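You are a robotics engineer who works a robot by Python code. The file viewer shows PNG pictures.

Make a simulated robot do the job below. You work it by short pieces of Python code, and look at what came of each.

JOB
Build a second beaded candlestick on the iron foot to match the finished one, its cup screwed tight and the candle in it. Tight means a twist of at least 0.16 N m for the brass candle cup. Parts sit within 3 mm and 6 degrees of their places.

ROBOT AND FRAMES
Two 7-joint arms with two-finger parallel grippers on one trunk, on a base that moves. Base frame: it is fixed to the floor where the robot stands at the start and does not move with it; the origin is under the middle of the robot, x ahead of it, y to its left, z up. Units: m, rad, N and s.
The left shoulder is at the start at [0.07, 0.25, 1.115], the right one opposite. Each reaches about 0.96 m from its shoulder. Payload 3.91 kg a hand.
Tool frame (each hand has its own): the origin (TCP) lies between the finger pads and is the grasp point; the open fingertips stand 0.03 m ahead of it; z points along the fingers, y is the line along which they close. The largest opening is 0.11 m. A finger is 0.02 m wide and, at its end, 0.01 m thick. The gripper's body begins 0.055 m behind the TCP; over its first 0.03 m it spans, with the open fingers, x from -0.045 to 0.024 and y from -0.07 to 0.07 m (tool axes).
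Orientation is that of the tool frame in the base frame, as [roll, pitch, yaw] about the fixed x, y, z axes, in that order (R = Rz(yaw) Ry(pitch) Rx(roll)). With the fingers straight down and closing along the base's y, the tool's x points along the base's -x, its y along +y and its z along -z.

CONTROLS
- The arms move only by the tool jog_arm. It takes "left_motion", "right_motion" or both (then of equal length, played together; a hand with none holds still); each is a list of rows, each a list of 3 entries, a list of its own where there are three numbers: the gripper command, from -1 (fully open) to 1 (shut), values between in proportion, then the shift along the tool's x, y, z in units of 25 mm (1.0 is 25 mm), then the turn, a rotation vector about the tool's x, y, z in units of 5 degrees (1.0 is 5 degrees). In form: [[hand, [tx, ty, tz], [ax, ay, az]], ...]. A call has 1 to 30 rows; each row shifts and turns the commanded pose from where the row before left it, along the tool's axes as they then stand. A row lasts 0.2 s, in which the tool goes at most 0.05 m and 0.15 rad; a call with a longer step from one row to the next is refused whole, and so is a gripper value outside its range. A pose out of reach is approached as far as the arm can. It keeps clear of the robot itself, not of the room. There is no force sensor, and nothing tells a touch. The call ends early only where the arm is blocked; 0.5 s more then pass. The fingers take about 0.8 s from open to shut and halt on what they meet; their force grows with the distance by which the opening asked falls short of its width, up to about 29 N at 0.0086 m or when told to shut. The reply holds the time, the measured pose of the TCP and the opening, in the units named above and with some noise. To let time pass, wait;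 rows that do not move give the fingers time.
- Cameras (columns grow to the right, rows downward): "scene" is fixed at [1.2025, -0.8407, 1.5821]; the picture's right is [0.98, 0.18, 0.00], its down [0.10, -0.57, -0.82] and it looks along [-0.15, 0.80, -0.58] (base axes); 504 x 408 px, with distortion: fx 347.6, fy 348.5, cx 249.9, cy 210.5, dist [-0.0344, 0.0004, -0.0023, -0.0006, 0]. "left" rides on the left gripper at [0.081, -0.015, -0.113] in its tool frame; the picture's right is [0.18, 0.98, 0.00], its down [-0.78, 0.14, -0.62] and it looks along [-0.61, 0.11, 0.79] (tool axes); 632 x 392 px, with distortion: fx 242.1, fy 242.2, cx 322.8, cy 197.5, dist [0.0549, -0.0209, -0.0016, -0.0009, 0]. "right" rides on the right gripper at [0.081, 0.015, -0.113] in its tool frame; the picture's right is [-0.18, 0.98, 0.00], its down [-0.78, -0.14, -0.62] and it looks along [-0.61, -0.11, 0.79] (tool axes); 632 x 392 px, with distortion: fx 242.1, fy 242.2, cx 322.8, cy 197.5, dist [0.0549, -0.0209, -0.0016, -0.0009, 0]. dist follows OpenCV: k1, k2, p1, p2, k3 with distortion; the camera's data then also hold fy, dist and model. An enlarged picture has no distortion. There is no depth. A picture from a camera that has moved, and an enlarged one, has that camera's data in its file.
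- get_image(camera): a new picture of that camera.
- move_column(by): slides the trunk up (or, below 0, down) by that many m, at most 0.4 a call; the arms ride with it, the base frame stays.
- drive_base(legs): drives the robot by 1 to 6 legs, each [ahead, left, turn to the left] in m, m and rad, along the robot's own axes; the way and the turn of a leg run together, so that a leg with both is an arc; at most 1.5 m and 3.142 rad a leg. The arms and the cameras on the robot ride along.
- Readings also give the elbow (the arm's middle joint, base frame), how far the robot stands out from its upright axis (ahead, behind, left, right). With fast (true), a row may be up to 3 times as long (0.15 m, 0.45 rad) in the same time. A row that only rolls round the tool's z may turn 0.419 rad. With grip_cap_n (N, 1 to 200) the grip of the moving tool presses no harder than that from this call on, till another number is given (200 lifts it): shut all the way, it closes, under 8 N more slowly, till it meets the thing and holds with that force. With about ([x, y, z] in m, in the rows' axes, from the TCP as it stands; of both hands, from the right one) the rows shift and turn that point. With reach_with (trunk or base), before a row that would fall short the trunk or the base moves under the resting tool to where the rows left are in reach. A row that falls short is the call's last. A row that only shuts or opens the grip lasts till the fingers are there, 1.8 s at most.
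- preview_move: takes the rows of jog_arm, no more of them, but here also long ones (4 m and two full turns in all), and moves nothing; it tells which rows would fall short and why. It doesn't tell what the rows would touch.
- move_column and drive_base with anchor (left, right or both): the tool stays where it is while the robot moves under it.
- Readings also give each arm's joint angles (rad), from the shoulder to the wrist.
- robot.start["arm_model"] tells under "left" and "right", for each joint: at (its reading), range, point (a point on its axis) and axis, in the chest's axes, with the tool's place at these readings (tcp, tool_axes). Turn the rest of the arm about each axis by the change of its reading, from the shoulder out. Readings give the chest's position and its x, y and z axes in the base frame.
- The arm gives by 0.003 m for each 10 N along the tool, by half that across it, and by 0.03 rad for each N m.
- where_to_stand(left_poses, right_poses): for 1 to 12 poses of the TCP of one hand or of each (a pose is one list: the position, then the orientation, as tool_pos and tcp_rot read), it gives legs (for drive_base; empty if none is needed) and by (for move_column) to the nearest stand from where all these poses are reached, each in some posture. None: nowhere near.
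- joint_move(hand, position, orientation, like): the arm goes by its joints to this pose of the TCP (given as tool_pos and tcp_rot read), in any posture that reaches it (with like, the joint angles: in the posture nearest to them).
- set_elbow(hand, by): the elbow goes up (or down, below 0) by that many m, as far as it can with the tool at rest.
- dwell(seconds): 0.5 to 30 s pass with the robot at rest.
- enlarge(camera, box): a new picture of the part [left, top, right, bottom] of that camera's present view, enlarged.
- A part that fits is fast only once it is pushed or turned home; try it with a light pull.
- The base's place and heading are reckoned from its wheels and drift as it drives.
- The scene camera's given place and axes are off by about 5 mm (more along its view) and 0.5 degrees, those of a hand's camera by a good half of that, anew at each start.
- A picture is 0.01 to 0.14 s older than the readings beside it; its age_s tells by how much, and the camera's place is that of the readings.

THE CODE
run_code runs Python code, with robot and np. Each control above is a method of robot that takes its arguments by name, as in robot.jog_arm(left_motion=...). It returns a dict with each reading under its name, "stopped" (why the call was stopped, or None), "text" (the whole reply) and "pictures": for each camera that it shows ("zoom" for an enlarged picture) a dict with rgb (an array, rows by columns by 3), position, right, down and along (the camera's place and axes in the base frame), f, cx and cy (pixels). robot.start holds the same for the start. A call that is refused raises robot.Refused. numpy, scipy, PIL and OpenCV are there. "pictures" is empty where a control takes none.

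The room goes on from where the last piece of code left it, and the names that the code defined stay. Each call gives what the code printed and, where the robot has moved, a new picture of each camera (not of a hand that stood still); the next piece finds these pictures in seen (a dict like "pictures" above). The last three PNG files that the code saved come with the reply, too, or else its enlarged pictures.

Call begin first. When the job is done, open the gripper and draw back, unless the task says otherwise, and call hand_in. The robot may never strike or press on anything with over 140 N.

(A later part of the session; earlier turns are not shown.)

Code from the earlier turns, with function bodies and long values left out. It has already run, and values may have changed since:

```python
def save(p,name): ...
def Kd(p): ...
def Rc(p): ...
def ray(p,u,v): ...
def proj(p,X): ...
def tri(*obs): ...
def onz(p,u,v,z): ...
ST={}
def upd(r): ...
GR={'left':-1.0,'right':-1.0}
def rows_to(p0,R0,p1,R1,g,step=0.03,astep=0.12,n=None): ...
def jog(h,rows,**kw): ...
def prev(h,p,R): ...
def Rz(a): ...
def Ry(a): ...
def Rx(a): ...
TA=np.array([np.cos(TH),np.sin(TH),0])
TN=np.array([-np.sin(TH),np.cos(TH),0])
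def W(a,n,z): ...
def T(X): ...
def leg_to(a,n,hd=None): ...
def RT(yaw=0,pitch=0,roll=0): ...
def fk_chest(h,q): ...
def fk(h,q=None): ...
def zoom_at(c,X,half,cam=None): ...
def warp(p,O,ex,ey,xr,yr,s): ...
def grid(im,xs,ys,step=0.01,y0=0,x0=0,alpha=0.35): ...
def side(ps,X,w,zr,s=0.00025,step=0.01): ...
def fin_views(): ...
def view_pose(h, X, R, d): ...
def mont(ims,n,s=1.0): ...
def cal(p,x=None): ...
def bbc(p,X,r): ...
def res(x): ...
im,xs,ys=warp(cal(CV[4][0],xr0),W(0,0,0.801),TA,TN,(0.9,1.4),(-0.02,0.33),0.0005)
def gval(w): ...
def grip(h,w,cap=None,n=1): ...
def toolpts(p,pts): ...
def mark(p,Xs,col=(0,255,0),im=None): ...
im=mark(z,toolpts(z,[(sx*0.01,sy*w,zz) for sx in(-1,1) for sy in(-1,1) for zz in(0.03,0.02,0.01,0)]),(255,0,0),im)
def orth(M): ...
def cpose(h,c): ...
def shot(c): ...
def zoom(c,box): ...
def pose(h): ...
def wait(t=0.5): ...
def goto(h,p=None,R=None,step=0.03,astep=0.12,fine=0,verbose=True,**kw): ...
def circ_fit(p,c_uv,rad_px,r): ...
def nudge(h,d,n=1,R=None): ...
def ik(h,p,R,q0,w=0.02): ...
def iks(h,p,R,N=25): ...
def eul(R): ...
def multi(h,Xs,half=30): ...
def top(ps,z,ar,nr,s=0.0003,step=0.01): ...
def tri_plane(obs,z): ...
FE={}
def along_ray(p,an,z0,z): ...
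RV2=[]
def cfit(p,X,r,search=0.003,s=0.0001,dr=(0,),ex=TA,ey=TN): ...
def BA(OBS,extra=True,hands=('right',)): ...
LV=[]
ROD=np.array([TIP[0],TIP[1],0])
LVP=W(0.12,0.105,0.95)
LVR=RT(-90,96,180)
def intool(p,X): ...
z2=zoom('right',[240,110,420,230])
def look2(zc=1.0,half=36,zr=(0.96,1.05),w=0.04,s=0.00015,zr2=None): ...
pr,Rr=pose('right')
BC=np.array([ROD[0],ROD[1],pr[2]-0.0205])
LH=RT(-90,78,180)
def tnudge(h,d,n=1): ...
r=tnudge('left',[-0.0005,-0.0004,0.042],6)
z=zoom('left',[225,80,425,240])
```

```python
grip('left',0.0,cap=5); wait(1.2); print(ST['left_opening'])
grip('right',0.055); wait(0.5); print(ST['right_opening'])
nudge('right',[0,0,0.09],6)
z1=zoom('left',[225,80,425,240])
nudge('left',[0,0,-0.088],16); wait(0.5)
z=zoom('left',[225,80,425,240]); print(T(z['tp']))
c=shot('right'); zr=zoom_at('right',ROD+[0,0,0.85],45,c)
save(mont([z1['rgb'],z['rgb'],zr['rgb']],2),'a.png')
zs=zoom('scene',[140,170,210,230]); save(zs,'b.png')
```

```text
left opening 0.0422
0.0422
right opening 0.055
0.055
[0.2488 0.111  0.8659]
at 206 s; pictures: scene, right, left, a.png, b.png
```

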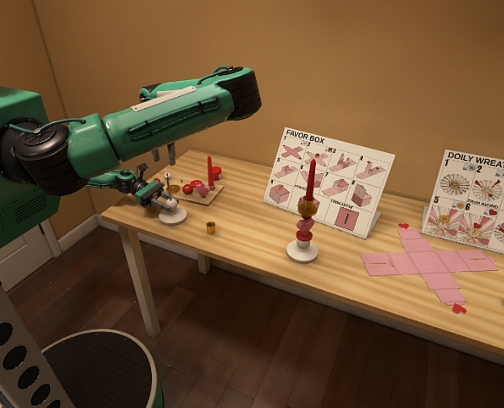

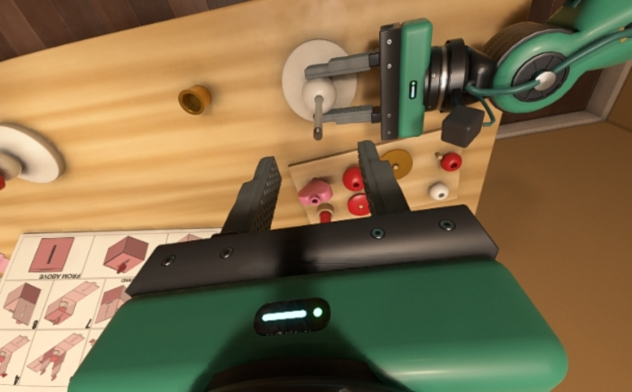

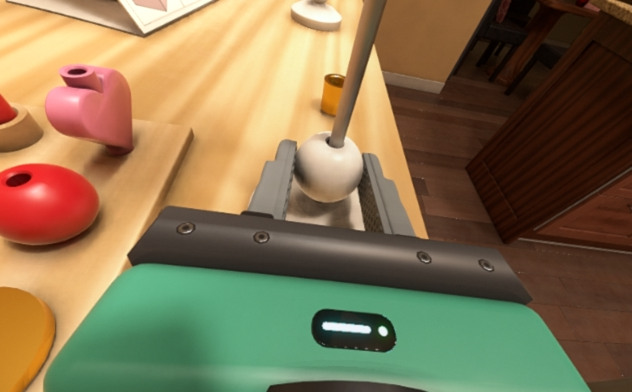

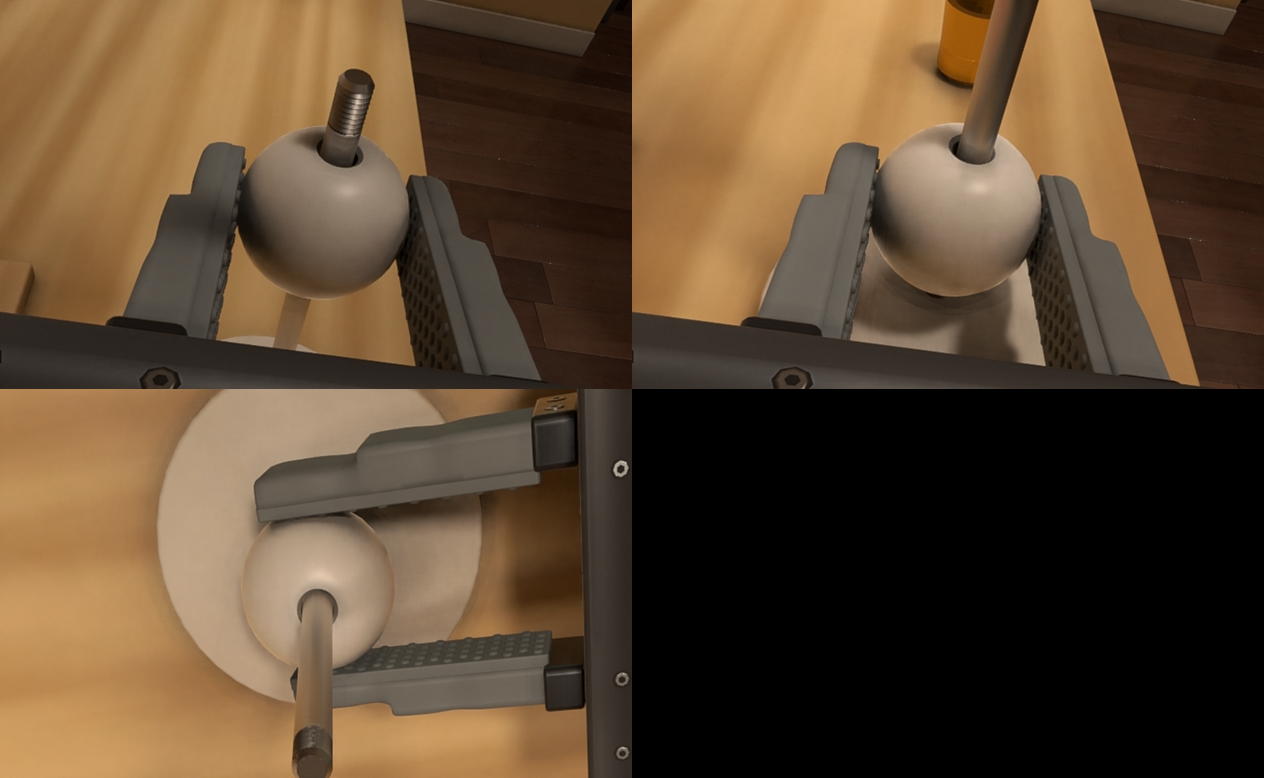

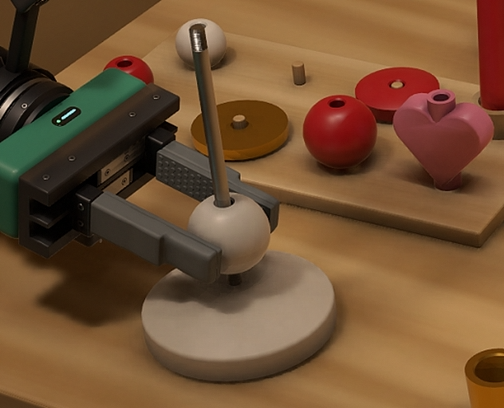

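```python
nudge('left',[0,0,-0.0105],4); wait(0.4)
z1=zoom('left',[225,80,425,240])
grip('left',0.06); wait(0.5)
z2=zoom('left',[225,80,425,240])
tnudge('left',[0,0,-0.08],4)
goto('left',W(0.04,0.105,1.0),RT(-90,110,180)); wait(0.5)
c=shot('left'); pr,Rr=pose('right'); print(T(pr))
im,xs,ys=warp(c,pr,-TN,np.array([0,0,1.]),(-0.12,0.14),(-0.05,0.25),0.0004)
save(mont([z1['rgb'],z2['rgb']],2),'a.png'); save(grid(im,xs,ys,0.02),'b.png')
```

```text
Traceback (most recent call last):
  File "code47", line 2, in <module>
    nudge('left',[0,0,-0.0105],4); wait(0.4)
                                   ~~~~^^^^^
  File "code24", line 20, in wait
    def wait(t=0.5): return upd(robot.dwell(seconds=t))
                                ~~~~~~~~~~~^^^^^^^^^^^
Refused: 0.4 is not a number from 0.5 to 30
at 207 s; pictures: scene, left
```

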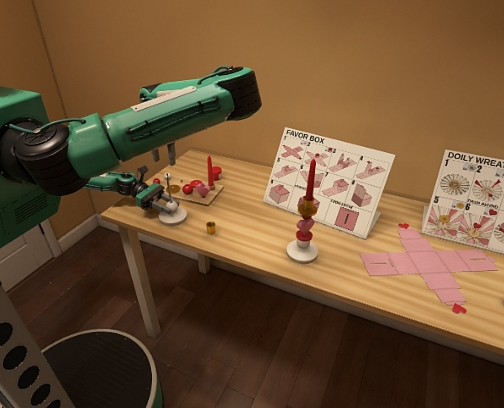

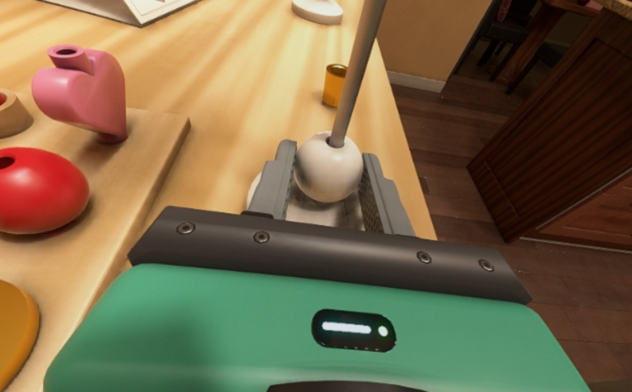

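```python
z1=zoom('left',[225,80,425,240])
grip('left',0.06); wait(0.5)
z2=zoom('left',[225,80,425,240])
tnudge('left',[0,0,-0.08],4)
goto('left',W(0.04,0.105,1.04),RT(-90,110,180)); wait(0.5)
c=shot('left'); pr,Rr=pose('right'); print(T(pr))
im,xs,ys=warp(c,pr,-TN,np.array([0,0,1.]),(-0.12,0.14),(-0.05,0.25),0.0004)
save(mont([z1['rgb'],z2['rgb']],2),'a.png'); save(grid(im,xs,ys,0.02),'b.png')
```

```text
left opening 0.0594
left at T [0.0396 0.1028 1.039 ] err mm [-0.36 -2.25 -0.97] deg [0.23 0.07 0.14] open 0.0594
[0.2665 0.1103 1.061 ]
at 213 s; pictures: scene, left, a.png, b.png
```

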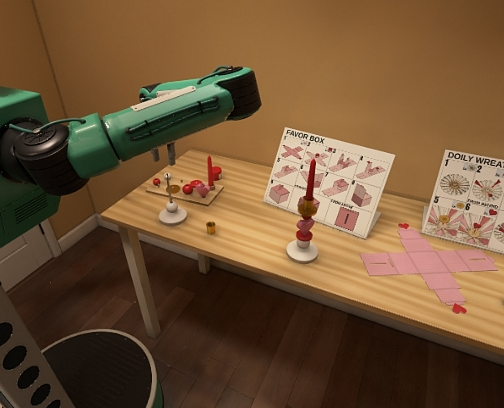

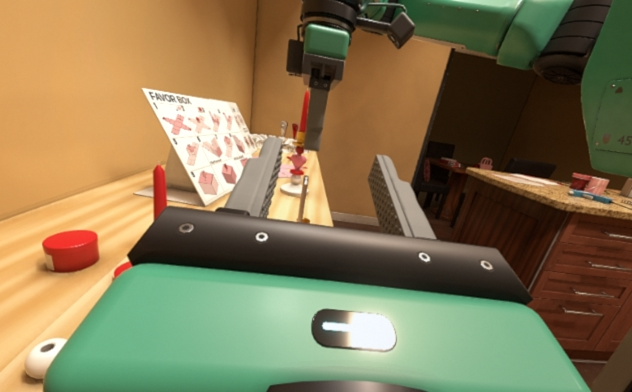

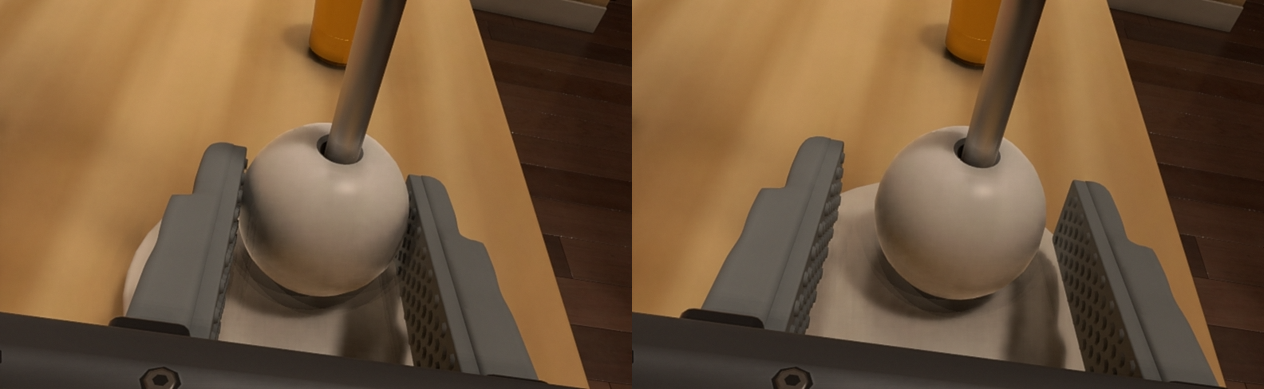

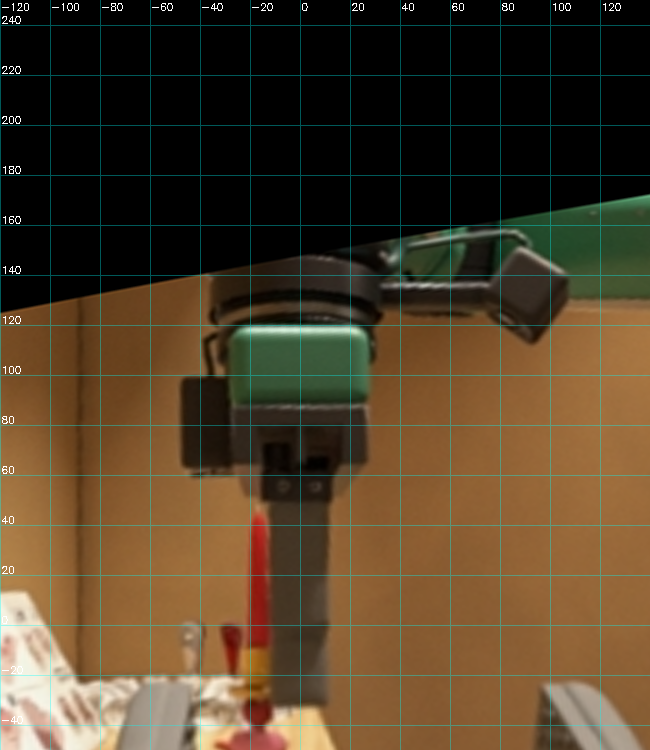

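```python
CAND=W(0.2945,0.3385,0)
ps=[cal(RV2[5][0]),cal(RV2[2][0]),cal(LV[3][0]),cal(LV[0][0])]
t=[side(p,CAND,0.04,(0.80,1.01),0.0003) for p in ps]
for p in ps: print(T(p['position']))
save(mont(t,4),'a.png')
```

```text
[ 0.2502 -0.0115  1.155 ]
[0.1703 0.2319 1.1802]
[-0.0107  0.2765  1.0588]
[-0.0463  0.124   1.1195]
at 213 s; pictures: a.png
```

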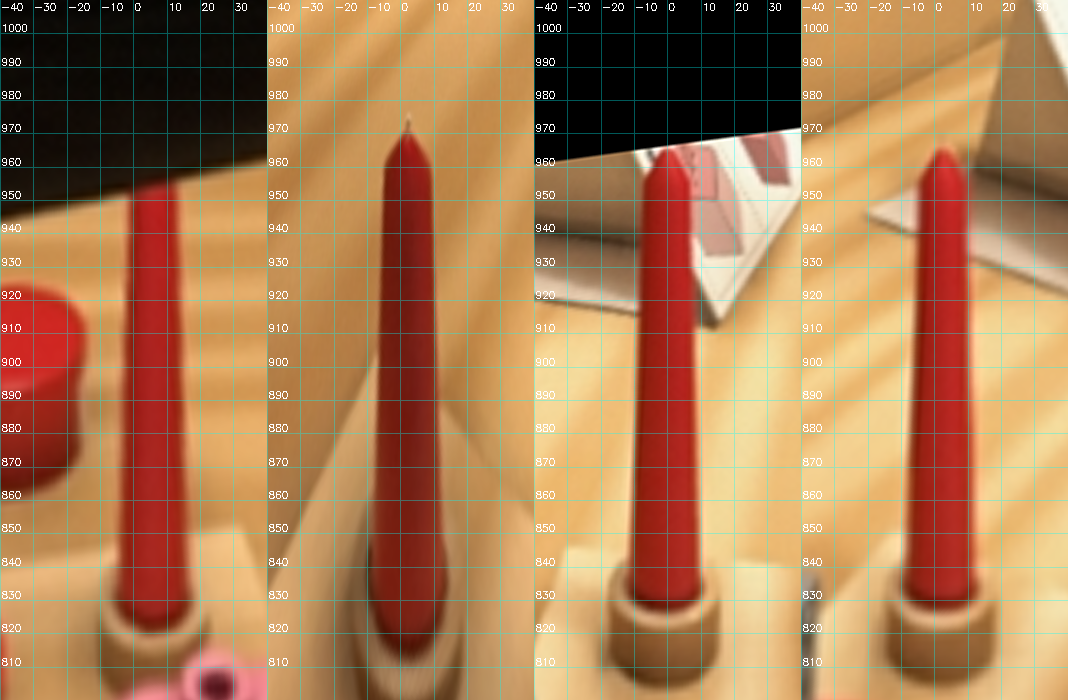

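```python
CAND=W(0.3005,0.3405,0)
goto('left',W(0.02,0.105,0.95),LVR)
RDc=np.array([FE['rpeg'][0],FE['rpeg'][1],0.822])-0.0006*TA
goto('right',W(0.2285,0.30,1.06),RT(-90,0))
grip('right',0.064)
goto('right',[RDc[0],RDc[1],1.0],RT(-90,0))
goto('right',[RDc[0],RDc[1],0.87],RT(-90,0),step=0.02); wait(0.7)
z=zoom('right',[225,80,415,210]); Xc,rr,sc_,o=cfit(z,RDc,0.0255,s=0.0002,dr=(-0.0005,0,0.0005)); print('disc',T(Xc),rr,intool(z,Xc)*1000)
c=shot('left'); zl=zoom_at('left',RDc+[0,0,0.06],80,c)
save(mont([z['rgb'],o,zl['rgb']],2),'a.png'); print(ST['right_joint angles'])
```

```text
left at T [0.0207 0.1052 0.9509] err mm [0.7  0.2  0.92] deg [-0.11 -0.42 -0.18] open 0.0594
right at T [0.2282 0.2982 1.0609] err mm [-0.3  -1.76  0.91] deg [ 0.34  0.06 -0.2 ] open 0.055
right opening 0.0639
right at T [0.2314 0.3354 0.9989] err mm [ 2.33  1.37 -1.05] deg [ 0.28 -0.01 -0.23] open 0.0639
right at T [0.229  0.335  0.8698] err mm [-0.12  1.03 -0.22] deg [-0.   -0.06  0.34] open 0.0639
disc [0.2297 0.333  0.822 ] 0.026000000000000002 [-0.7843 -1.9454 47.9525]
[1.477, 0.229, -2.007, 0.972, -1.384, 1.141, -0.85]
at 222 s; pictures: scene, right, left, a.png
```

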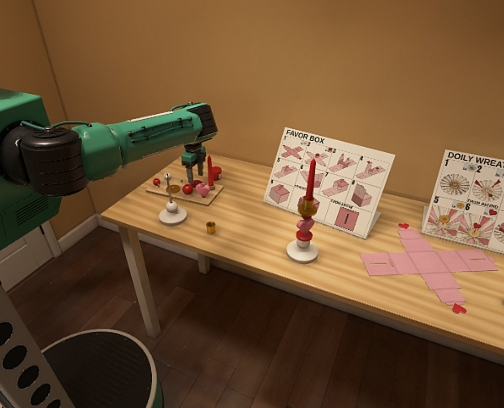

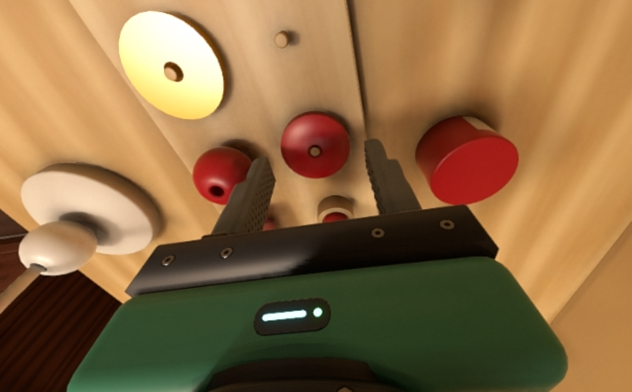

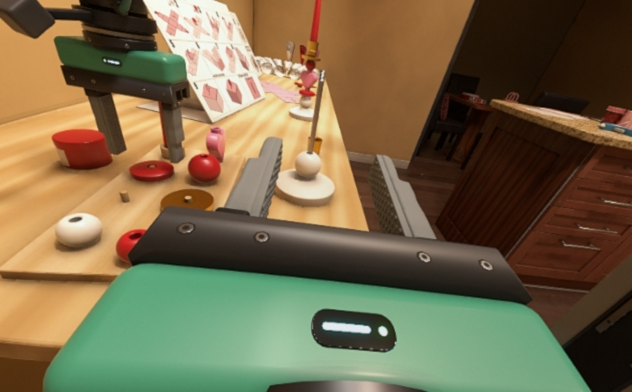

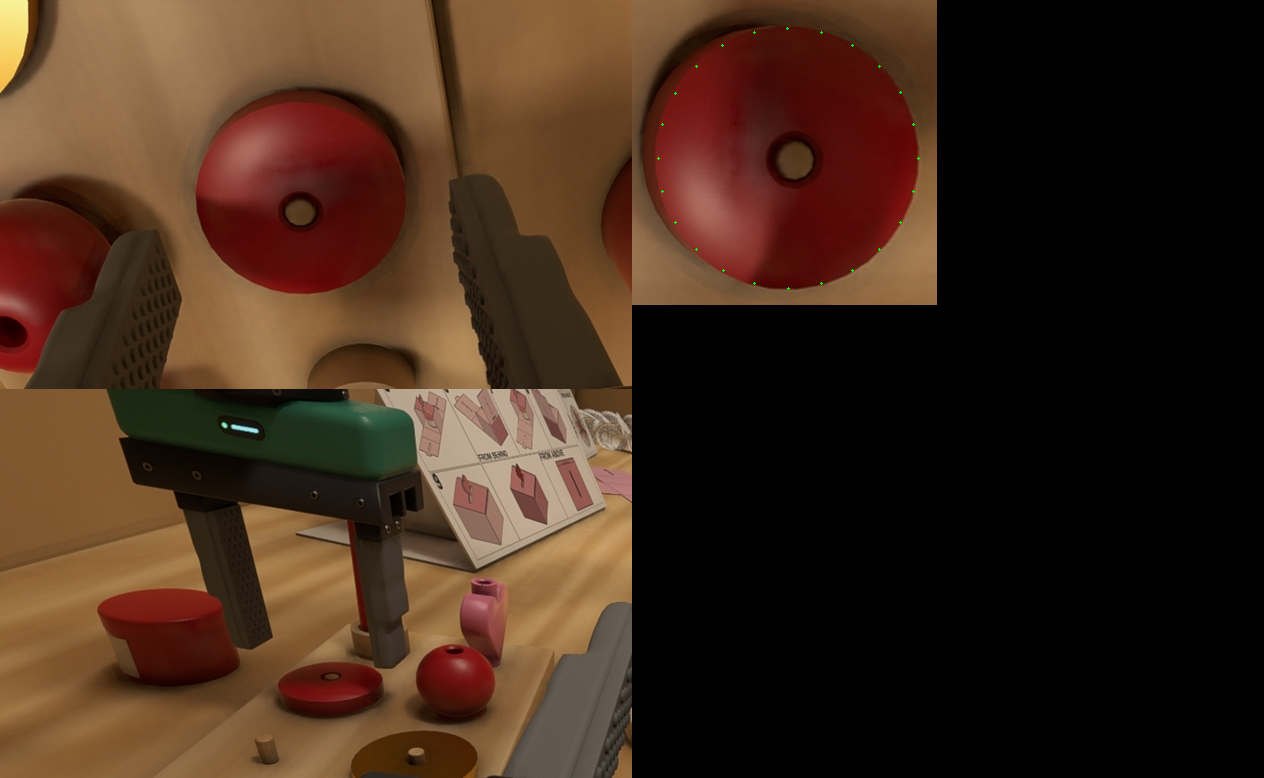

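```python
grip('right',0.060)
tnudge('right',[-0.0005,-0.0017,0.010],2); tnudge('right',[0,0,0.016],4); wait(0.6)
z0=zoom('right',[225,80,415,210]); Xc,rr,sc_,o=cfit(z0,RDc,0.026,s=0.0002); print('disc',T(Xc),rr,intool(z0,Xc)*1000,T(z0['tp']))
c=shot('left'); zl=zoom_at('left',RDc+[0,0,0.0],33,c)
save(mont([z0['rgb'],zl['rgb']],2),'a.png')
```

```text
right opening 0.06
disc [0.2295 0.3318 0.822 ] 0.026000000000000002 [-1.4629 -1.1644 23.3026] [0.228  0.333  0.8453]
at 226 s; pictures: scene, right, a.png
```

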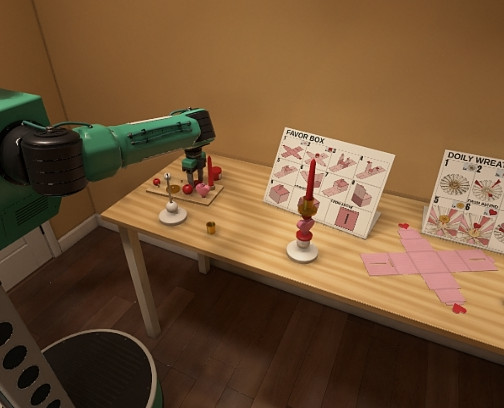

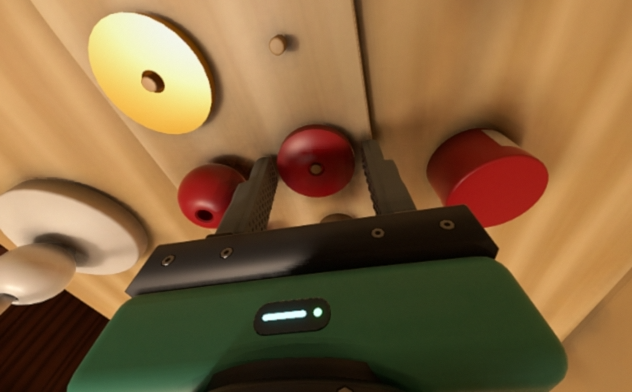

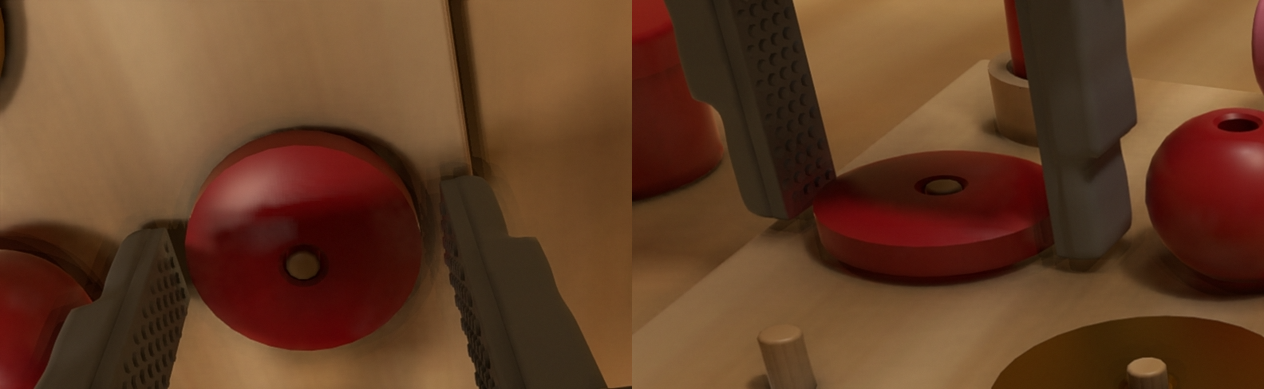

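```python
tnudge('right',[-0.0005,-0.001,0.001],1)
grip('right',0.0,cap=10); wait(1.2); print(ST['right_opening'])
z1=zoom('right',[225,80,415,210]); Xc,rr,sc_,o=cfit(z1,RDc,0.026,s=0.0002); HT=intool(z1,Xc); print('disc',T(Xc),HT*1000)
nudge('right',[0,0,0.03],6); wait(0.5)
z2=zoom('right',[225,80,415,210]); Xc,rr,sc_,o=cfit(z2,z2['tp']+z2['tR']@HT,0.026,s=0.0002); print('disc',T(Xc),intool(z2,Xc)*1000)
c=shot('left'); zl=zoom_at('left',RDc+[0,0,0.02],33,c)
save(mont([z1['rgb'],z2['rgb'],zl['rgb']],2),'a.png')
```

```text
right opening 0.0497
0.0497
disc [0.2291 0.3316 0.822 ] [-0.756  -0.1221 21.5998]
disc [0.2306 0.3318 0.8514] [-0.7569  0.0779 21.5998]
at 231 s; pictures: scene, right, a.png
```

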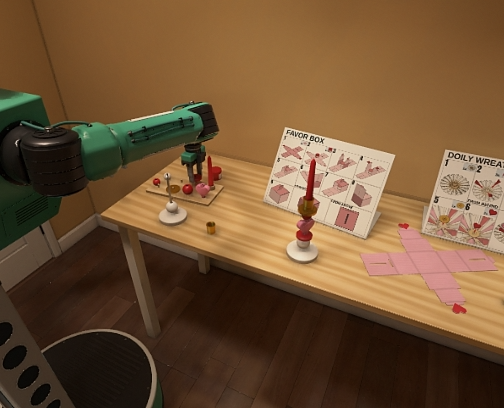

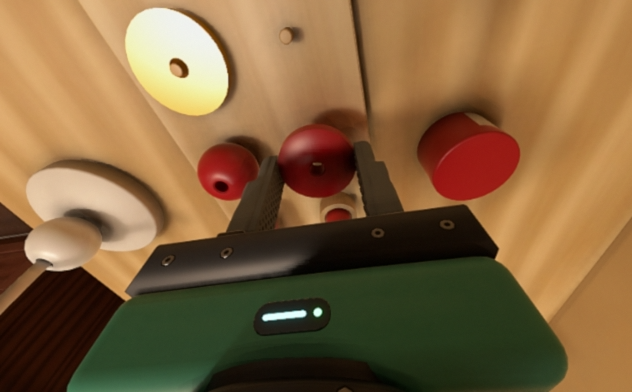

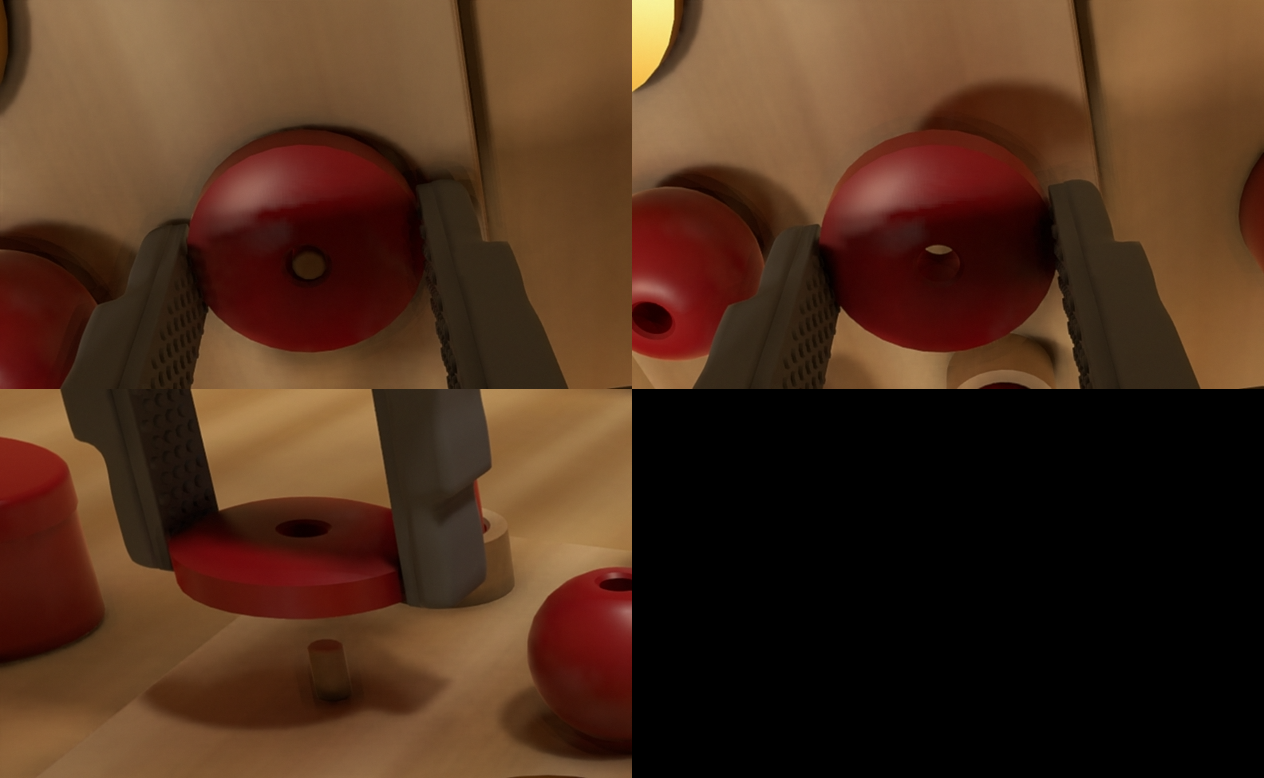

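```python
nudge('right',[0,0,0.19]-0.01*TA,8)
goto('right',ROD+[0,0,1.06],RT(0,0))
goto('right',ROD+[0,0,1.028]-RT(0,0)@[HT[0],HT[1],0],RT(0,0),step=0.012)
goto('left',LVP,LVR); wait(1)
zl,z=look2(0.995)
```

```text
right at T [0.2697 0.1118 1.0606] err mm [1.38 0.69 0.6 ] deg [-0.21 -0.43 -0.3 ] open 0.0497
right at T [0.2669 0.1091 1.0272] err mm [-1.36 -1.17 -0.82] deg [-0.07  0.21  0.22] open 0.0497
left at T [0.1205 0.1044 0.9493] err mm [ 0.52 -0.63 -0.68] deg [-0.23  0.04 -0.21] open 0.0594
tool T [0.2674 0.1091 1.0274] tip in tool [-2.0366 -1.152  38.3864]
at 240 s; pictures: scene, right, left, a.png
```

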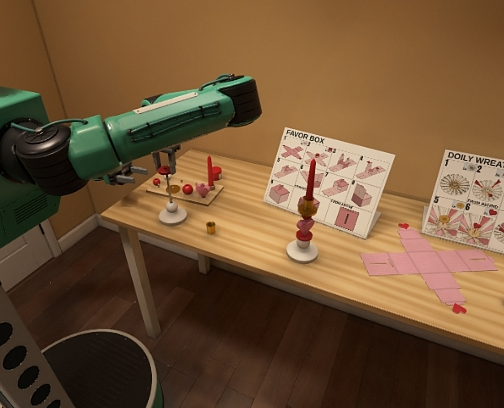

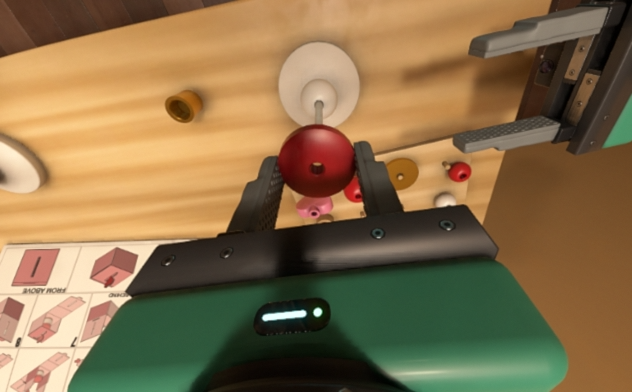

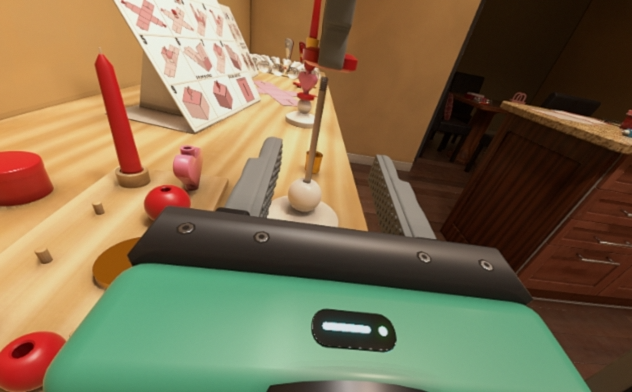

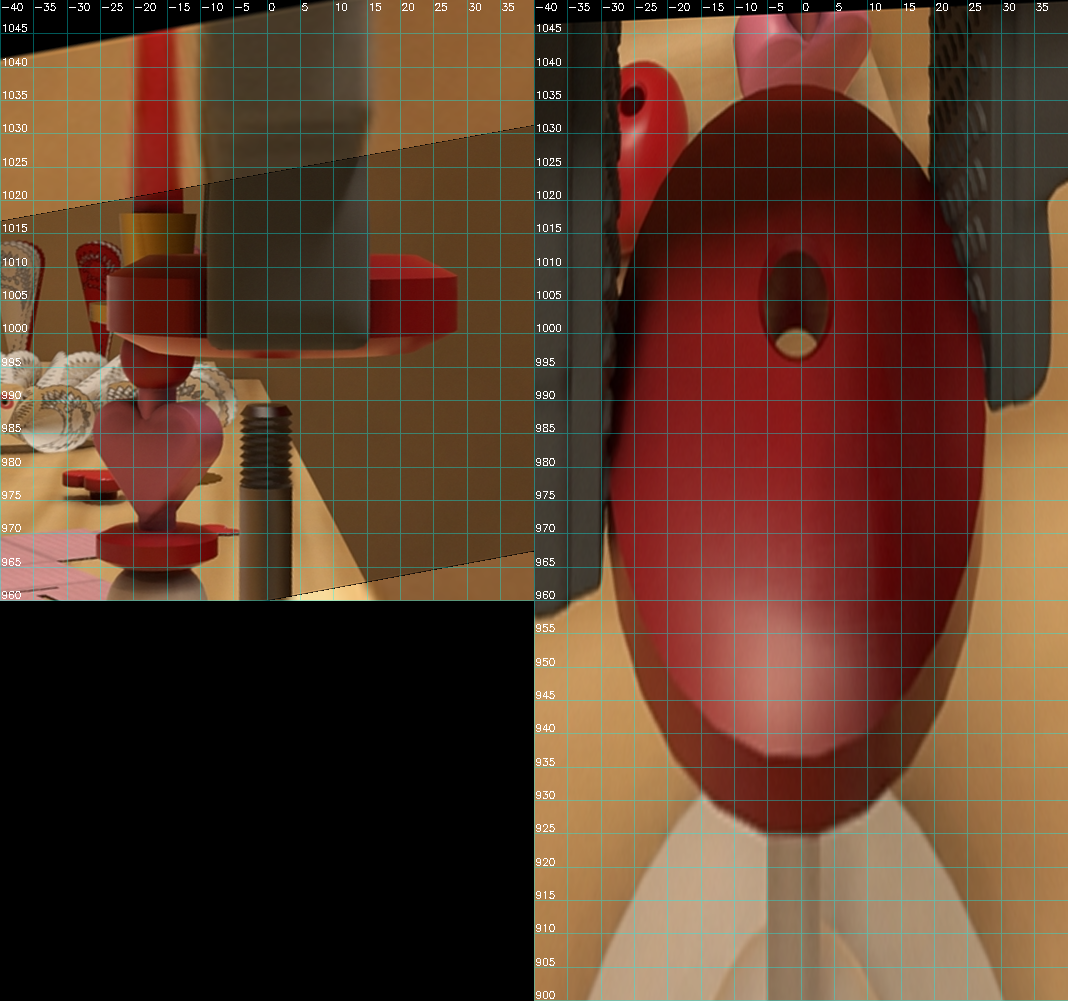

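```python
nudge('right',0.0024*TN-0.0002*TA+[0,0,-0.005],2); wait(1.0)
zl,z=look2(0.995)
```

```text
tool T [0.2669 0.1121 1.0229] tip in tool [ 1.062  -1.529  33.9049]
at 241 s; pictures: scene, right, a.png
```

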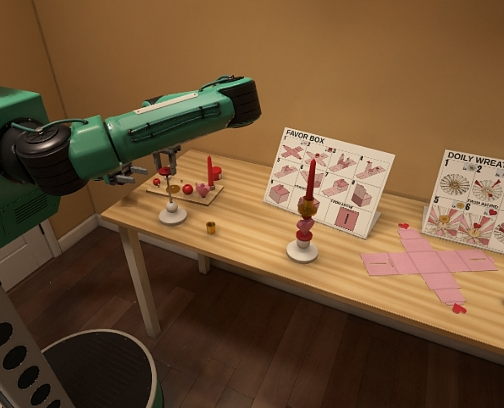

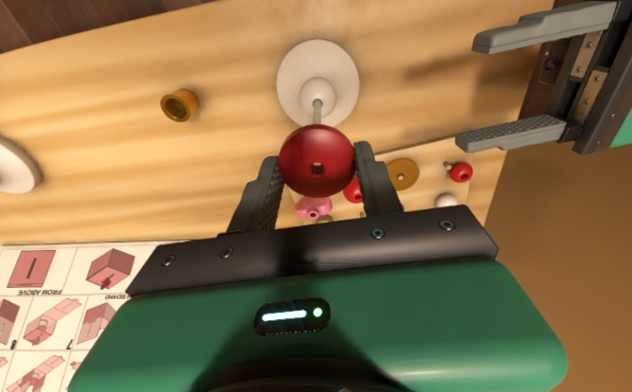

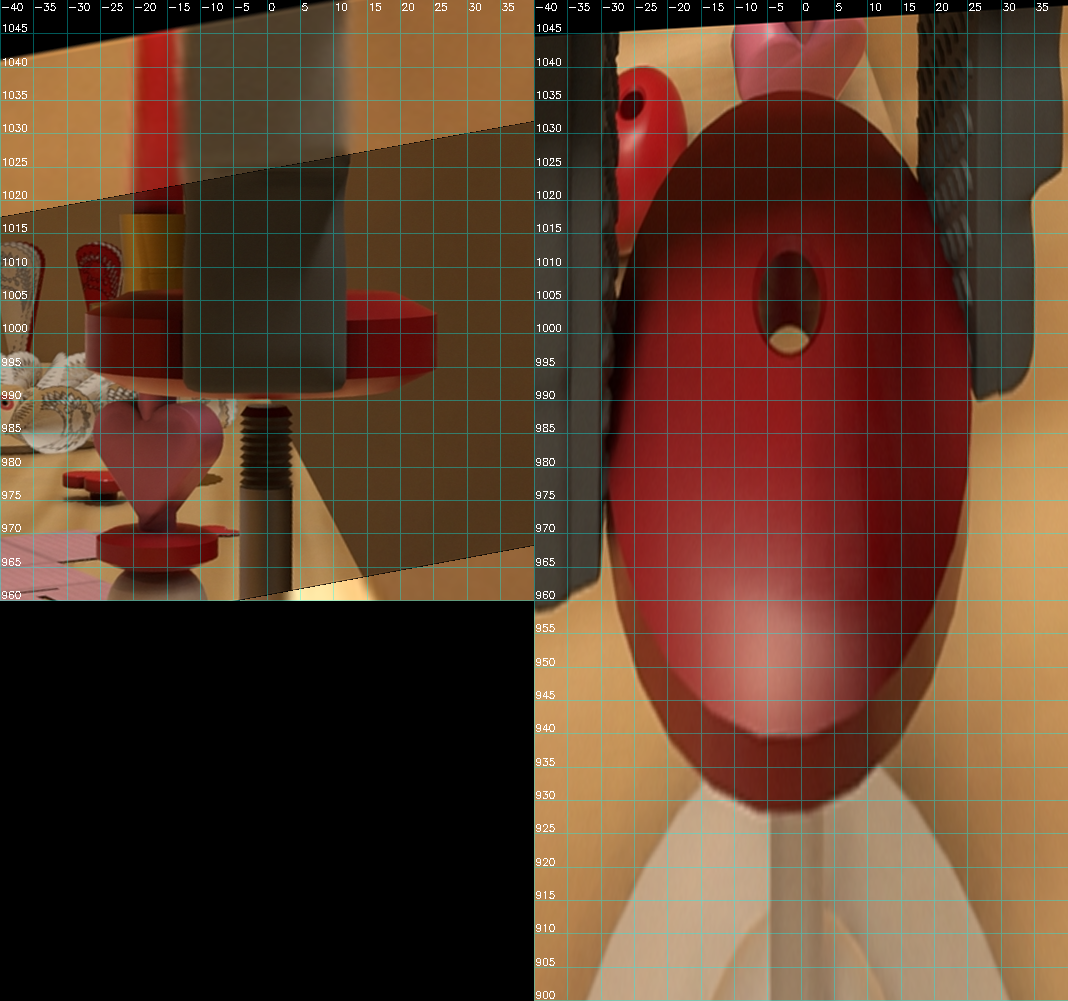

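```python
nudge('right',-0.0005*TN+0.0009*TA,1)
nudge('right',[0,0,-0.02],8); wait(0.6)
zl,z=look2(0.98,zr=(0.94,1.03))
```

```text
tool T [0.2683 0.1124 1.0033] tip in tool [ 1.3346 -0.0918 14.2929]
at 244 s; pictures: scene, right, a.png
```

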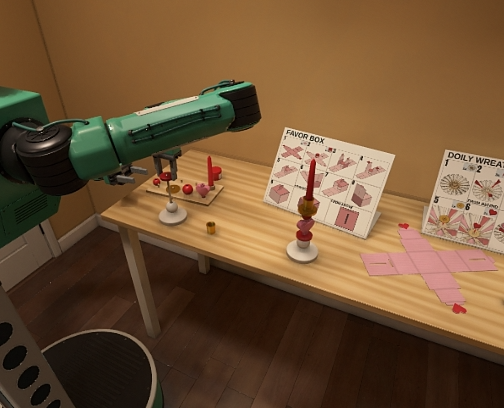

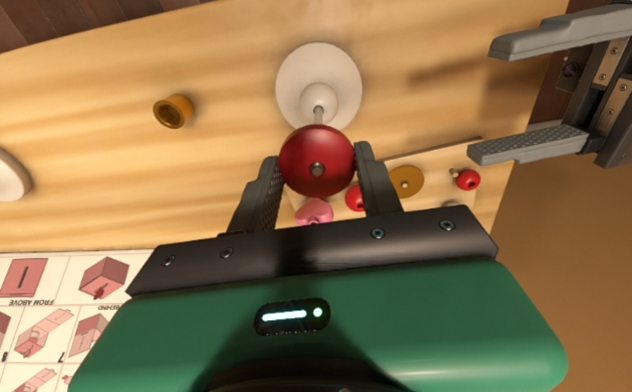

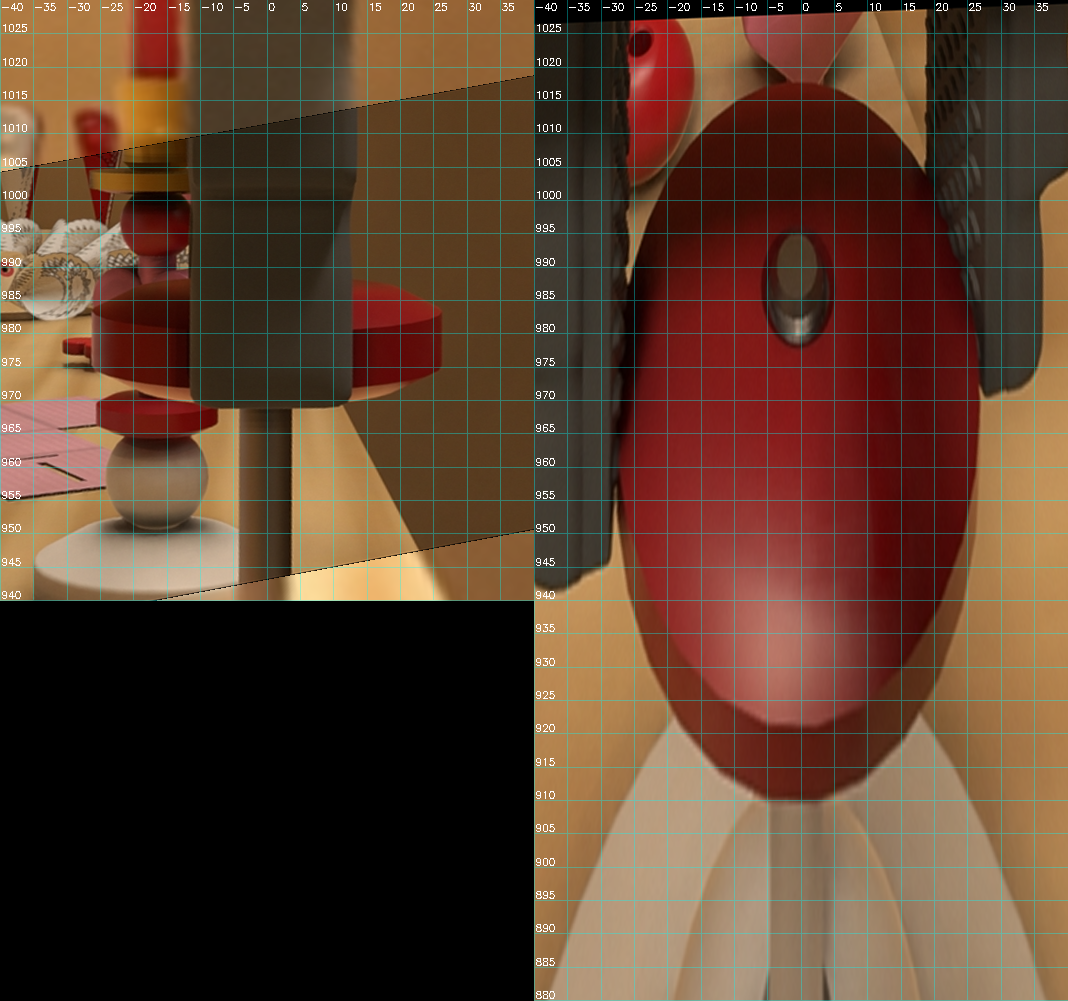

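```python
nudge('right',[0,0,-0.03],8); wait(0.5)
BC=np.array([ROD[0],ROD[1],0.9485])
grip('left',0.072)
goto('left',BC-LH@[0,0,0.10],LH)
goto('left',BC-LH@[0,0,0.05],LH,step=0.015); wait(0.7)
z=zoom('left',[225,60,425,220]); print('disc in left tool',intool(z,BC)*1000)
def side_tool(z,zc,w=0.045):
    # plane through tool axis point, spanned by tool y and world up
    im,xs,ys=warp(z,z['tp']+z['tR']@[0,0,zc],z['tR'][:,1]*np.sign(z['tR'][:,1]@z['right']),np.array([0,0,1.]),(-w,w),(-0.04,0.04),0.00015)
    return grid(im,xs,ys,0.005)
save(side_tool(z,intool(z,BC)[2]),'a.png')
```

```text
left opening 0.0729
left at T [0.1715 0.1105 0.9685] err mm [ 0.99 -0.6  -0.76] deg [-0.03  0.15 -0.11] open 0.0729
left at T [0.22   0.1118 0.959 ] err mm [0.54 0.68 0.06] deg [-0.05  0.15 -0.08] open 0.0729
disc in left tool [-0.7977  1.668  51.2566]
at 251 s; pictures: scene, right, left, a.png
```

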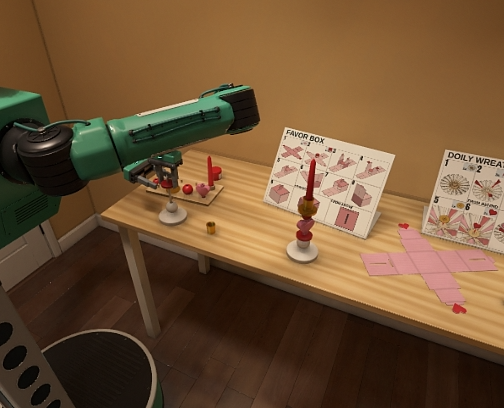

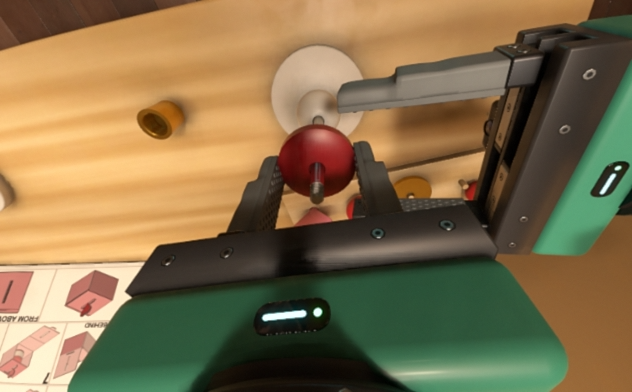

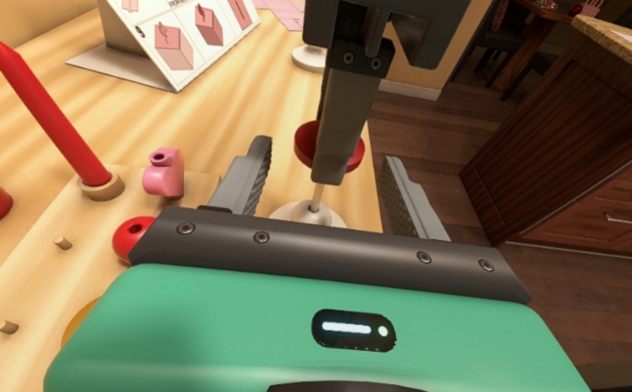

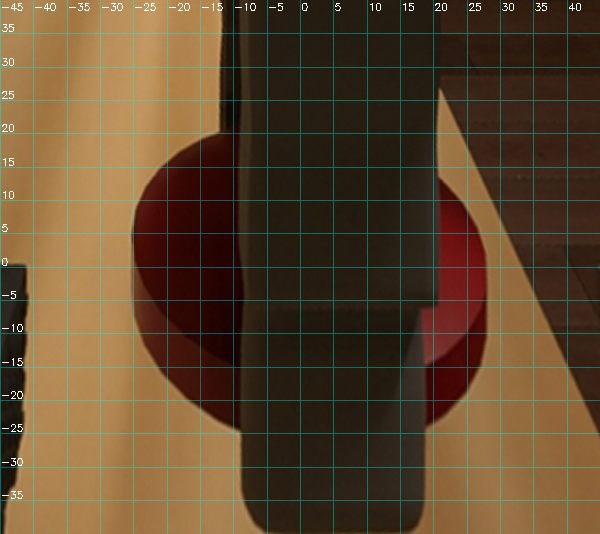

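```python
tnudge('left',[-0.0005,0.0011,0.032],5); wait(0.5)
z=zoom('left',[225,80,425,240]); a=side_tool(z,0.019)
grip('left',0.0,cap=5); wait(1.2); print(ST['left_opening'])
assert 0.046<ST['left_opening']<0.054
grip('right',0.062); wait(0.5)
nudge('right',[0,0,0.09],6)
z1=zoom('left',[225,80,425,240])
nudge('left',[0,0,-0.064],14); wait(0.5)
z=zoom('left',[225,80,425,240]); print(T(z['tp']))
zs=zoom('scene',[140,170,210,230])
save(mont([a,z1['rgb'],z['rgb'],zs['rgb']],2),'a.png')
```

```text
left opening 0.0514
0.0516
right opening 0.0624
[0.2483 0.1111 0.8877]
at 263 s; pictures: scene, right, left, a.png
```

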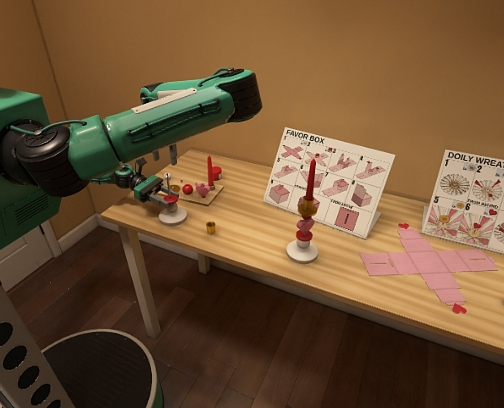

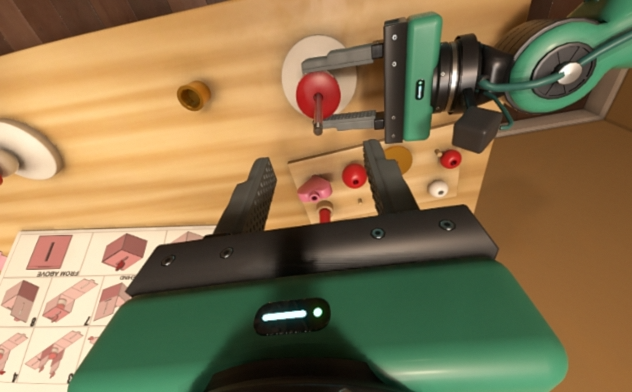

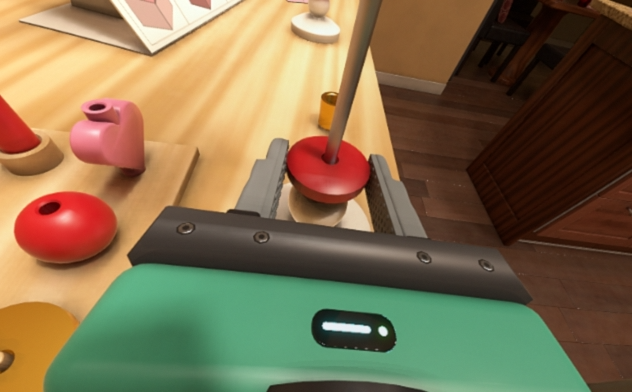

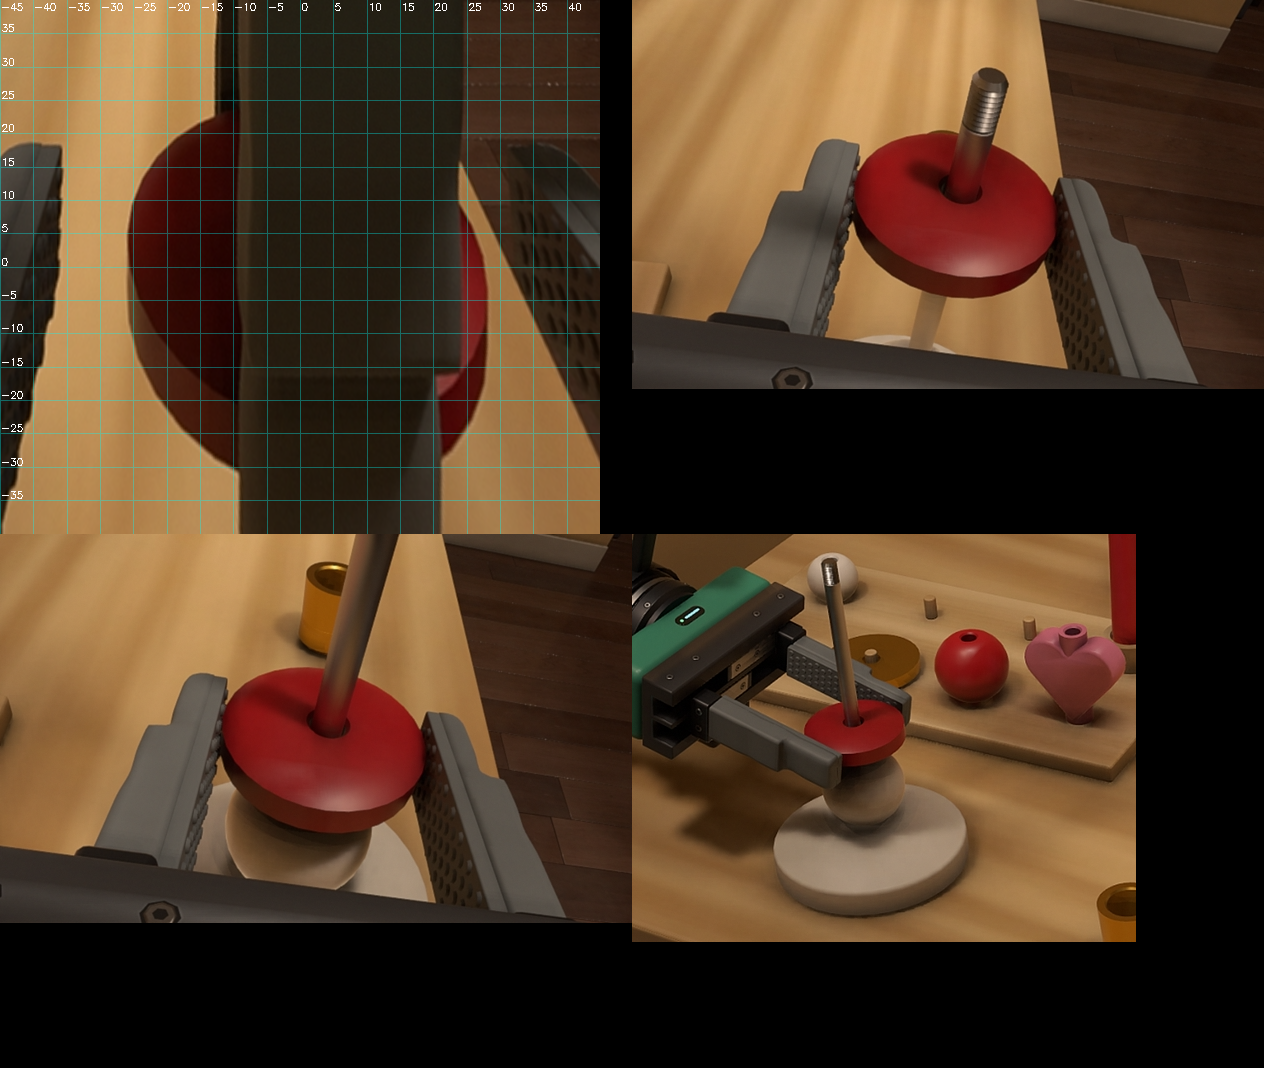

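```python
nudge('left',[0,0,-0.006],3); wait(0.5)
grip('left',0.068); wait(0.5)
tnudge('left',[0,0,-0.08],4)
goto('left',W(0.08,0.105,0.95),LVR)
HE=FE['heart'].copy()
grip('right',0.070)
goto('right',[HE[0],HE[1],1.04],RT(4,0))
goto('right',[HE[0],HE[1],0.915],RT(4,0),step=0.02); wait(0.7)
z=zoom('right',[225,70,415,200]); Xc,rr,sc_,o=cfit(z,HE,0.0046); print('hole',T(Xc),rr,intool(z,Xc)*1000)
im,xs,ys=warp(z,z['tp']+z['tR']@[0,0,0.915-0.862],z['tR'][:,1]*-1,-z['tR'][:,0],(-0.045,0.045),(-0.03,0.03),0.00015)
save(mont([z['rgb'],grid(im,xs,ys,0.005)],2),'a.png'); print(ST['right_joint angles'])
```

```text
left opening 0.0677
left at T [0.0787 0.1034 0.9497] err mm [-1.27 -1.58 -0.32] deg [ 0.1  -0.28  0.07] open 0.0677
right opening 0.0701
right at T [0.3071 0.2675 1.0415] err mm [ 1.58 -1.74  1.51] deg [ 0.14 -0.06 -0.23] open 0.0701
right at T [0.3064 0.2693 0.9139] err mm [ 0.91  0.07 -1.08] deg [-0.17 -0.09  0.18] open 0.0701
hole [0.3036 0.2683 0.8715] 0.0046 [ 2.1261  1.5912 42.2448]
[1.536, 0.531, -1.944, 1.391, -1.534, 1.178, -2.351]
at 273 s; pictures: scene, right, left, a.png
```

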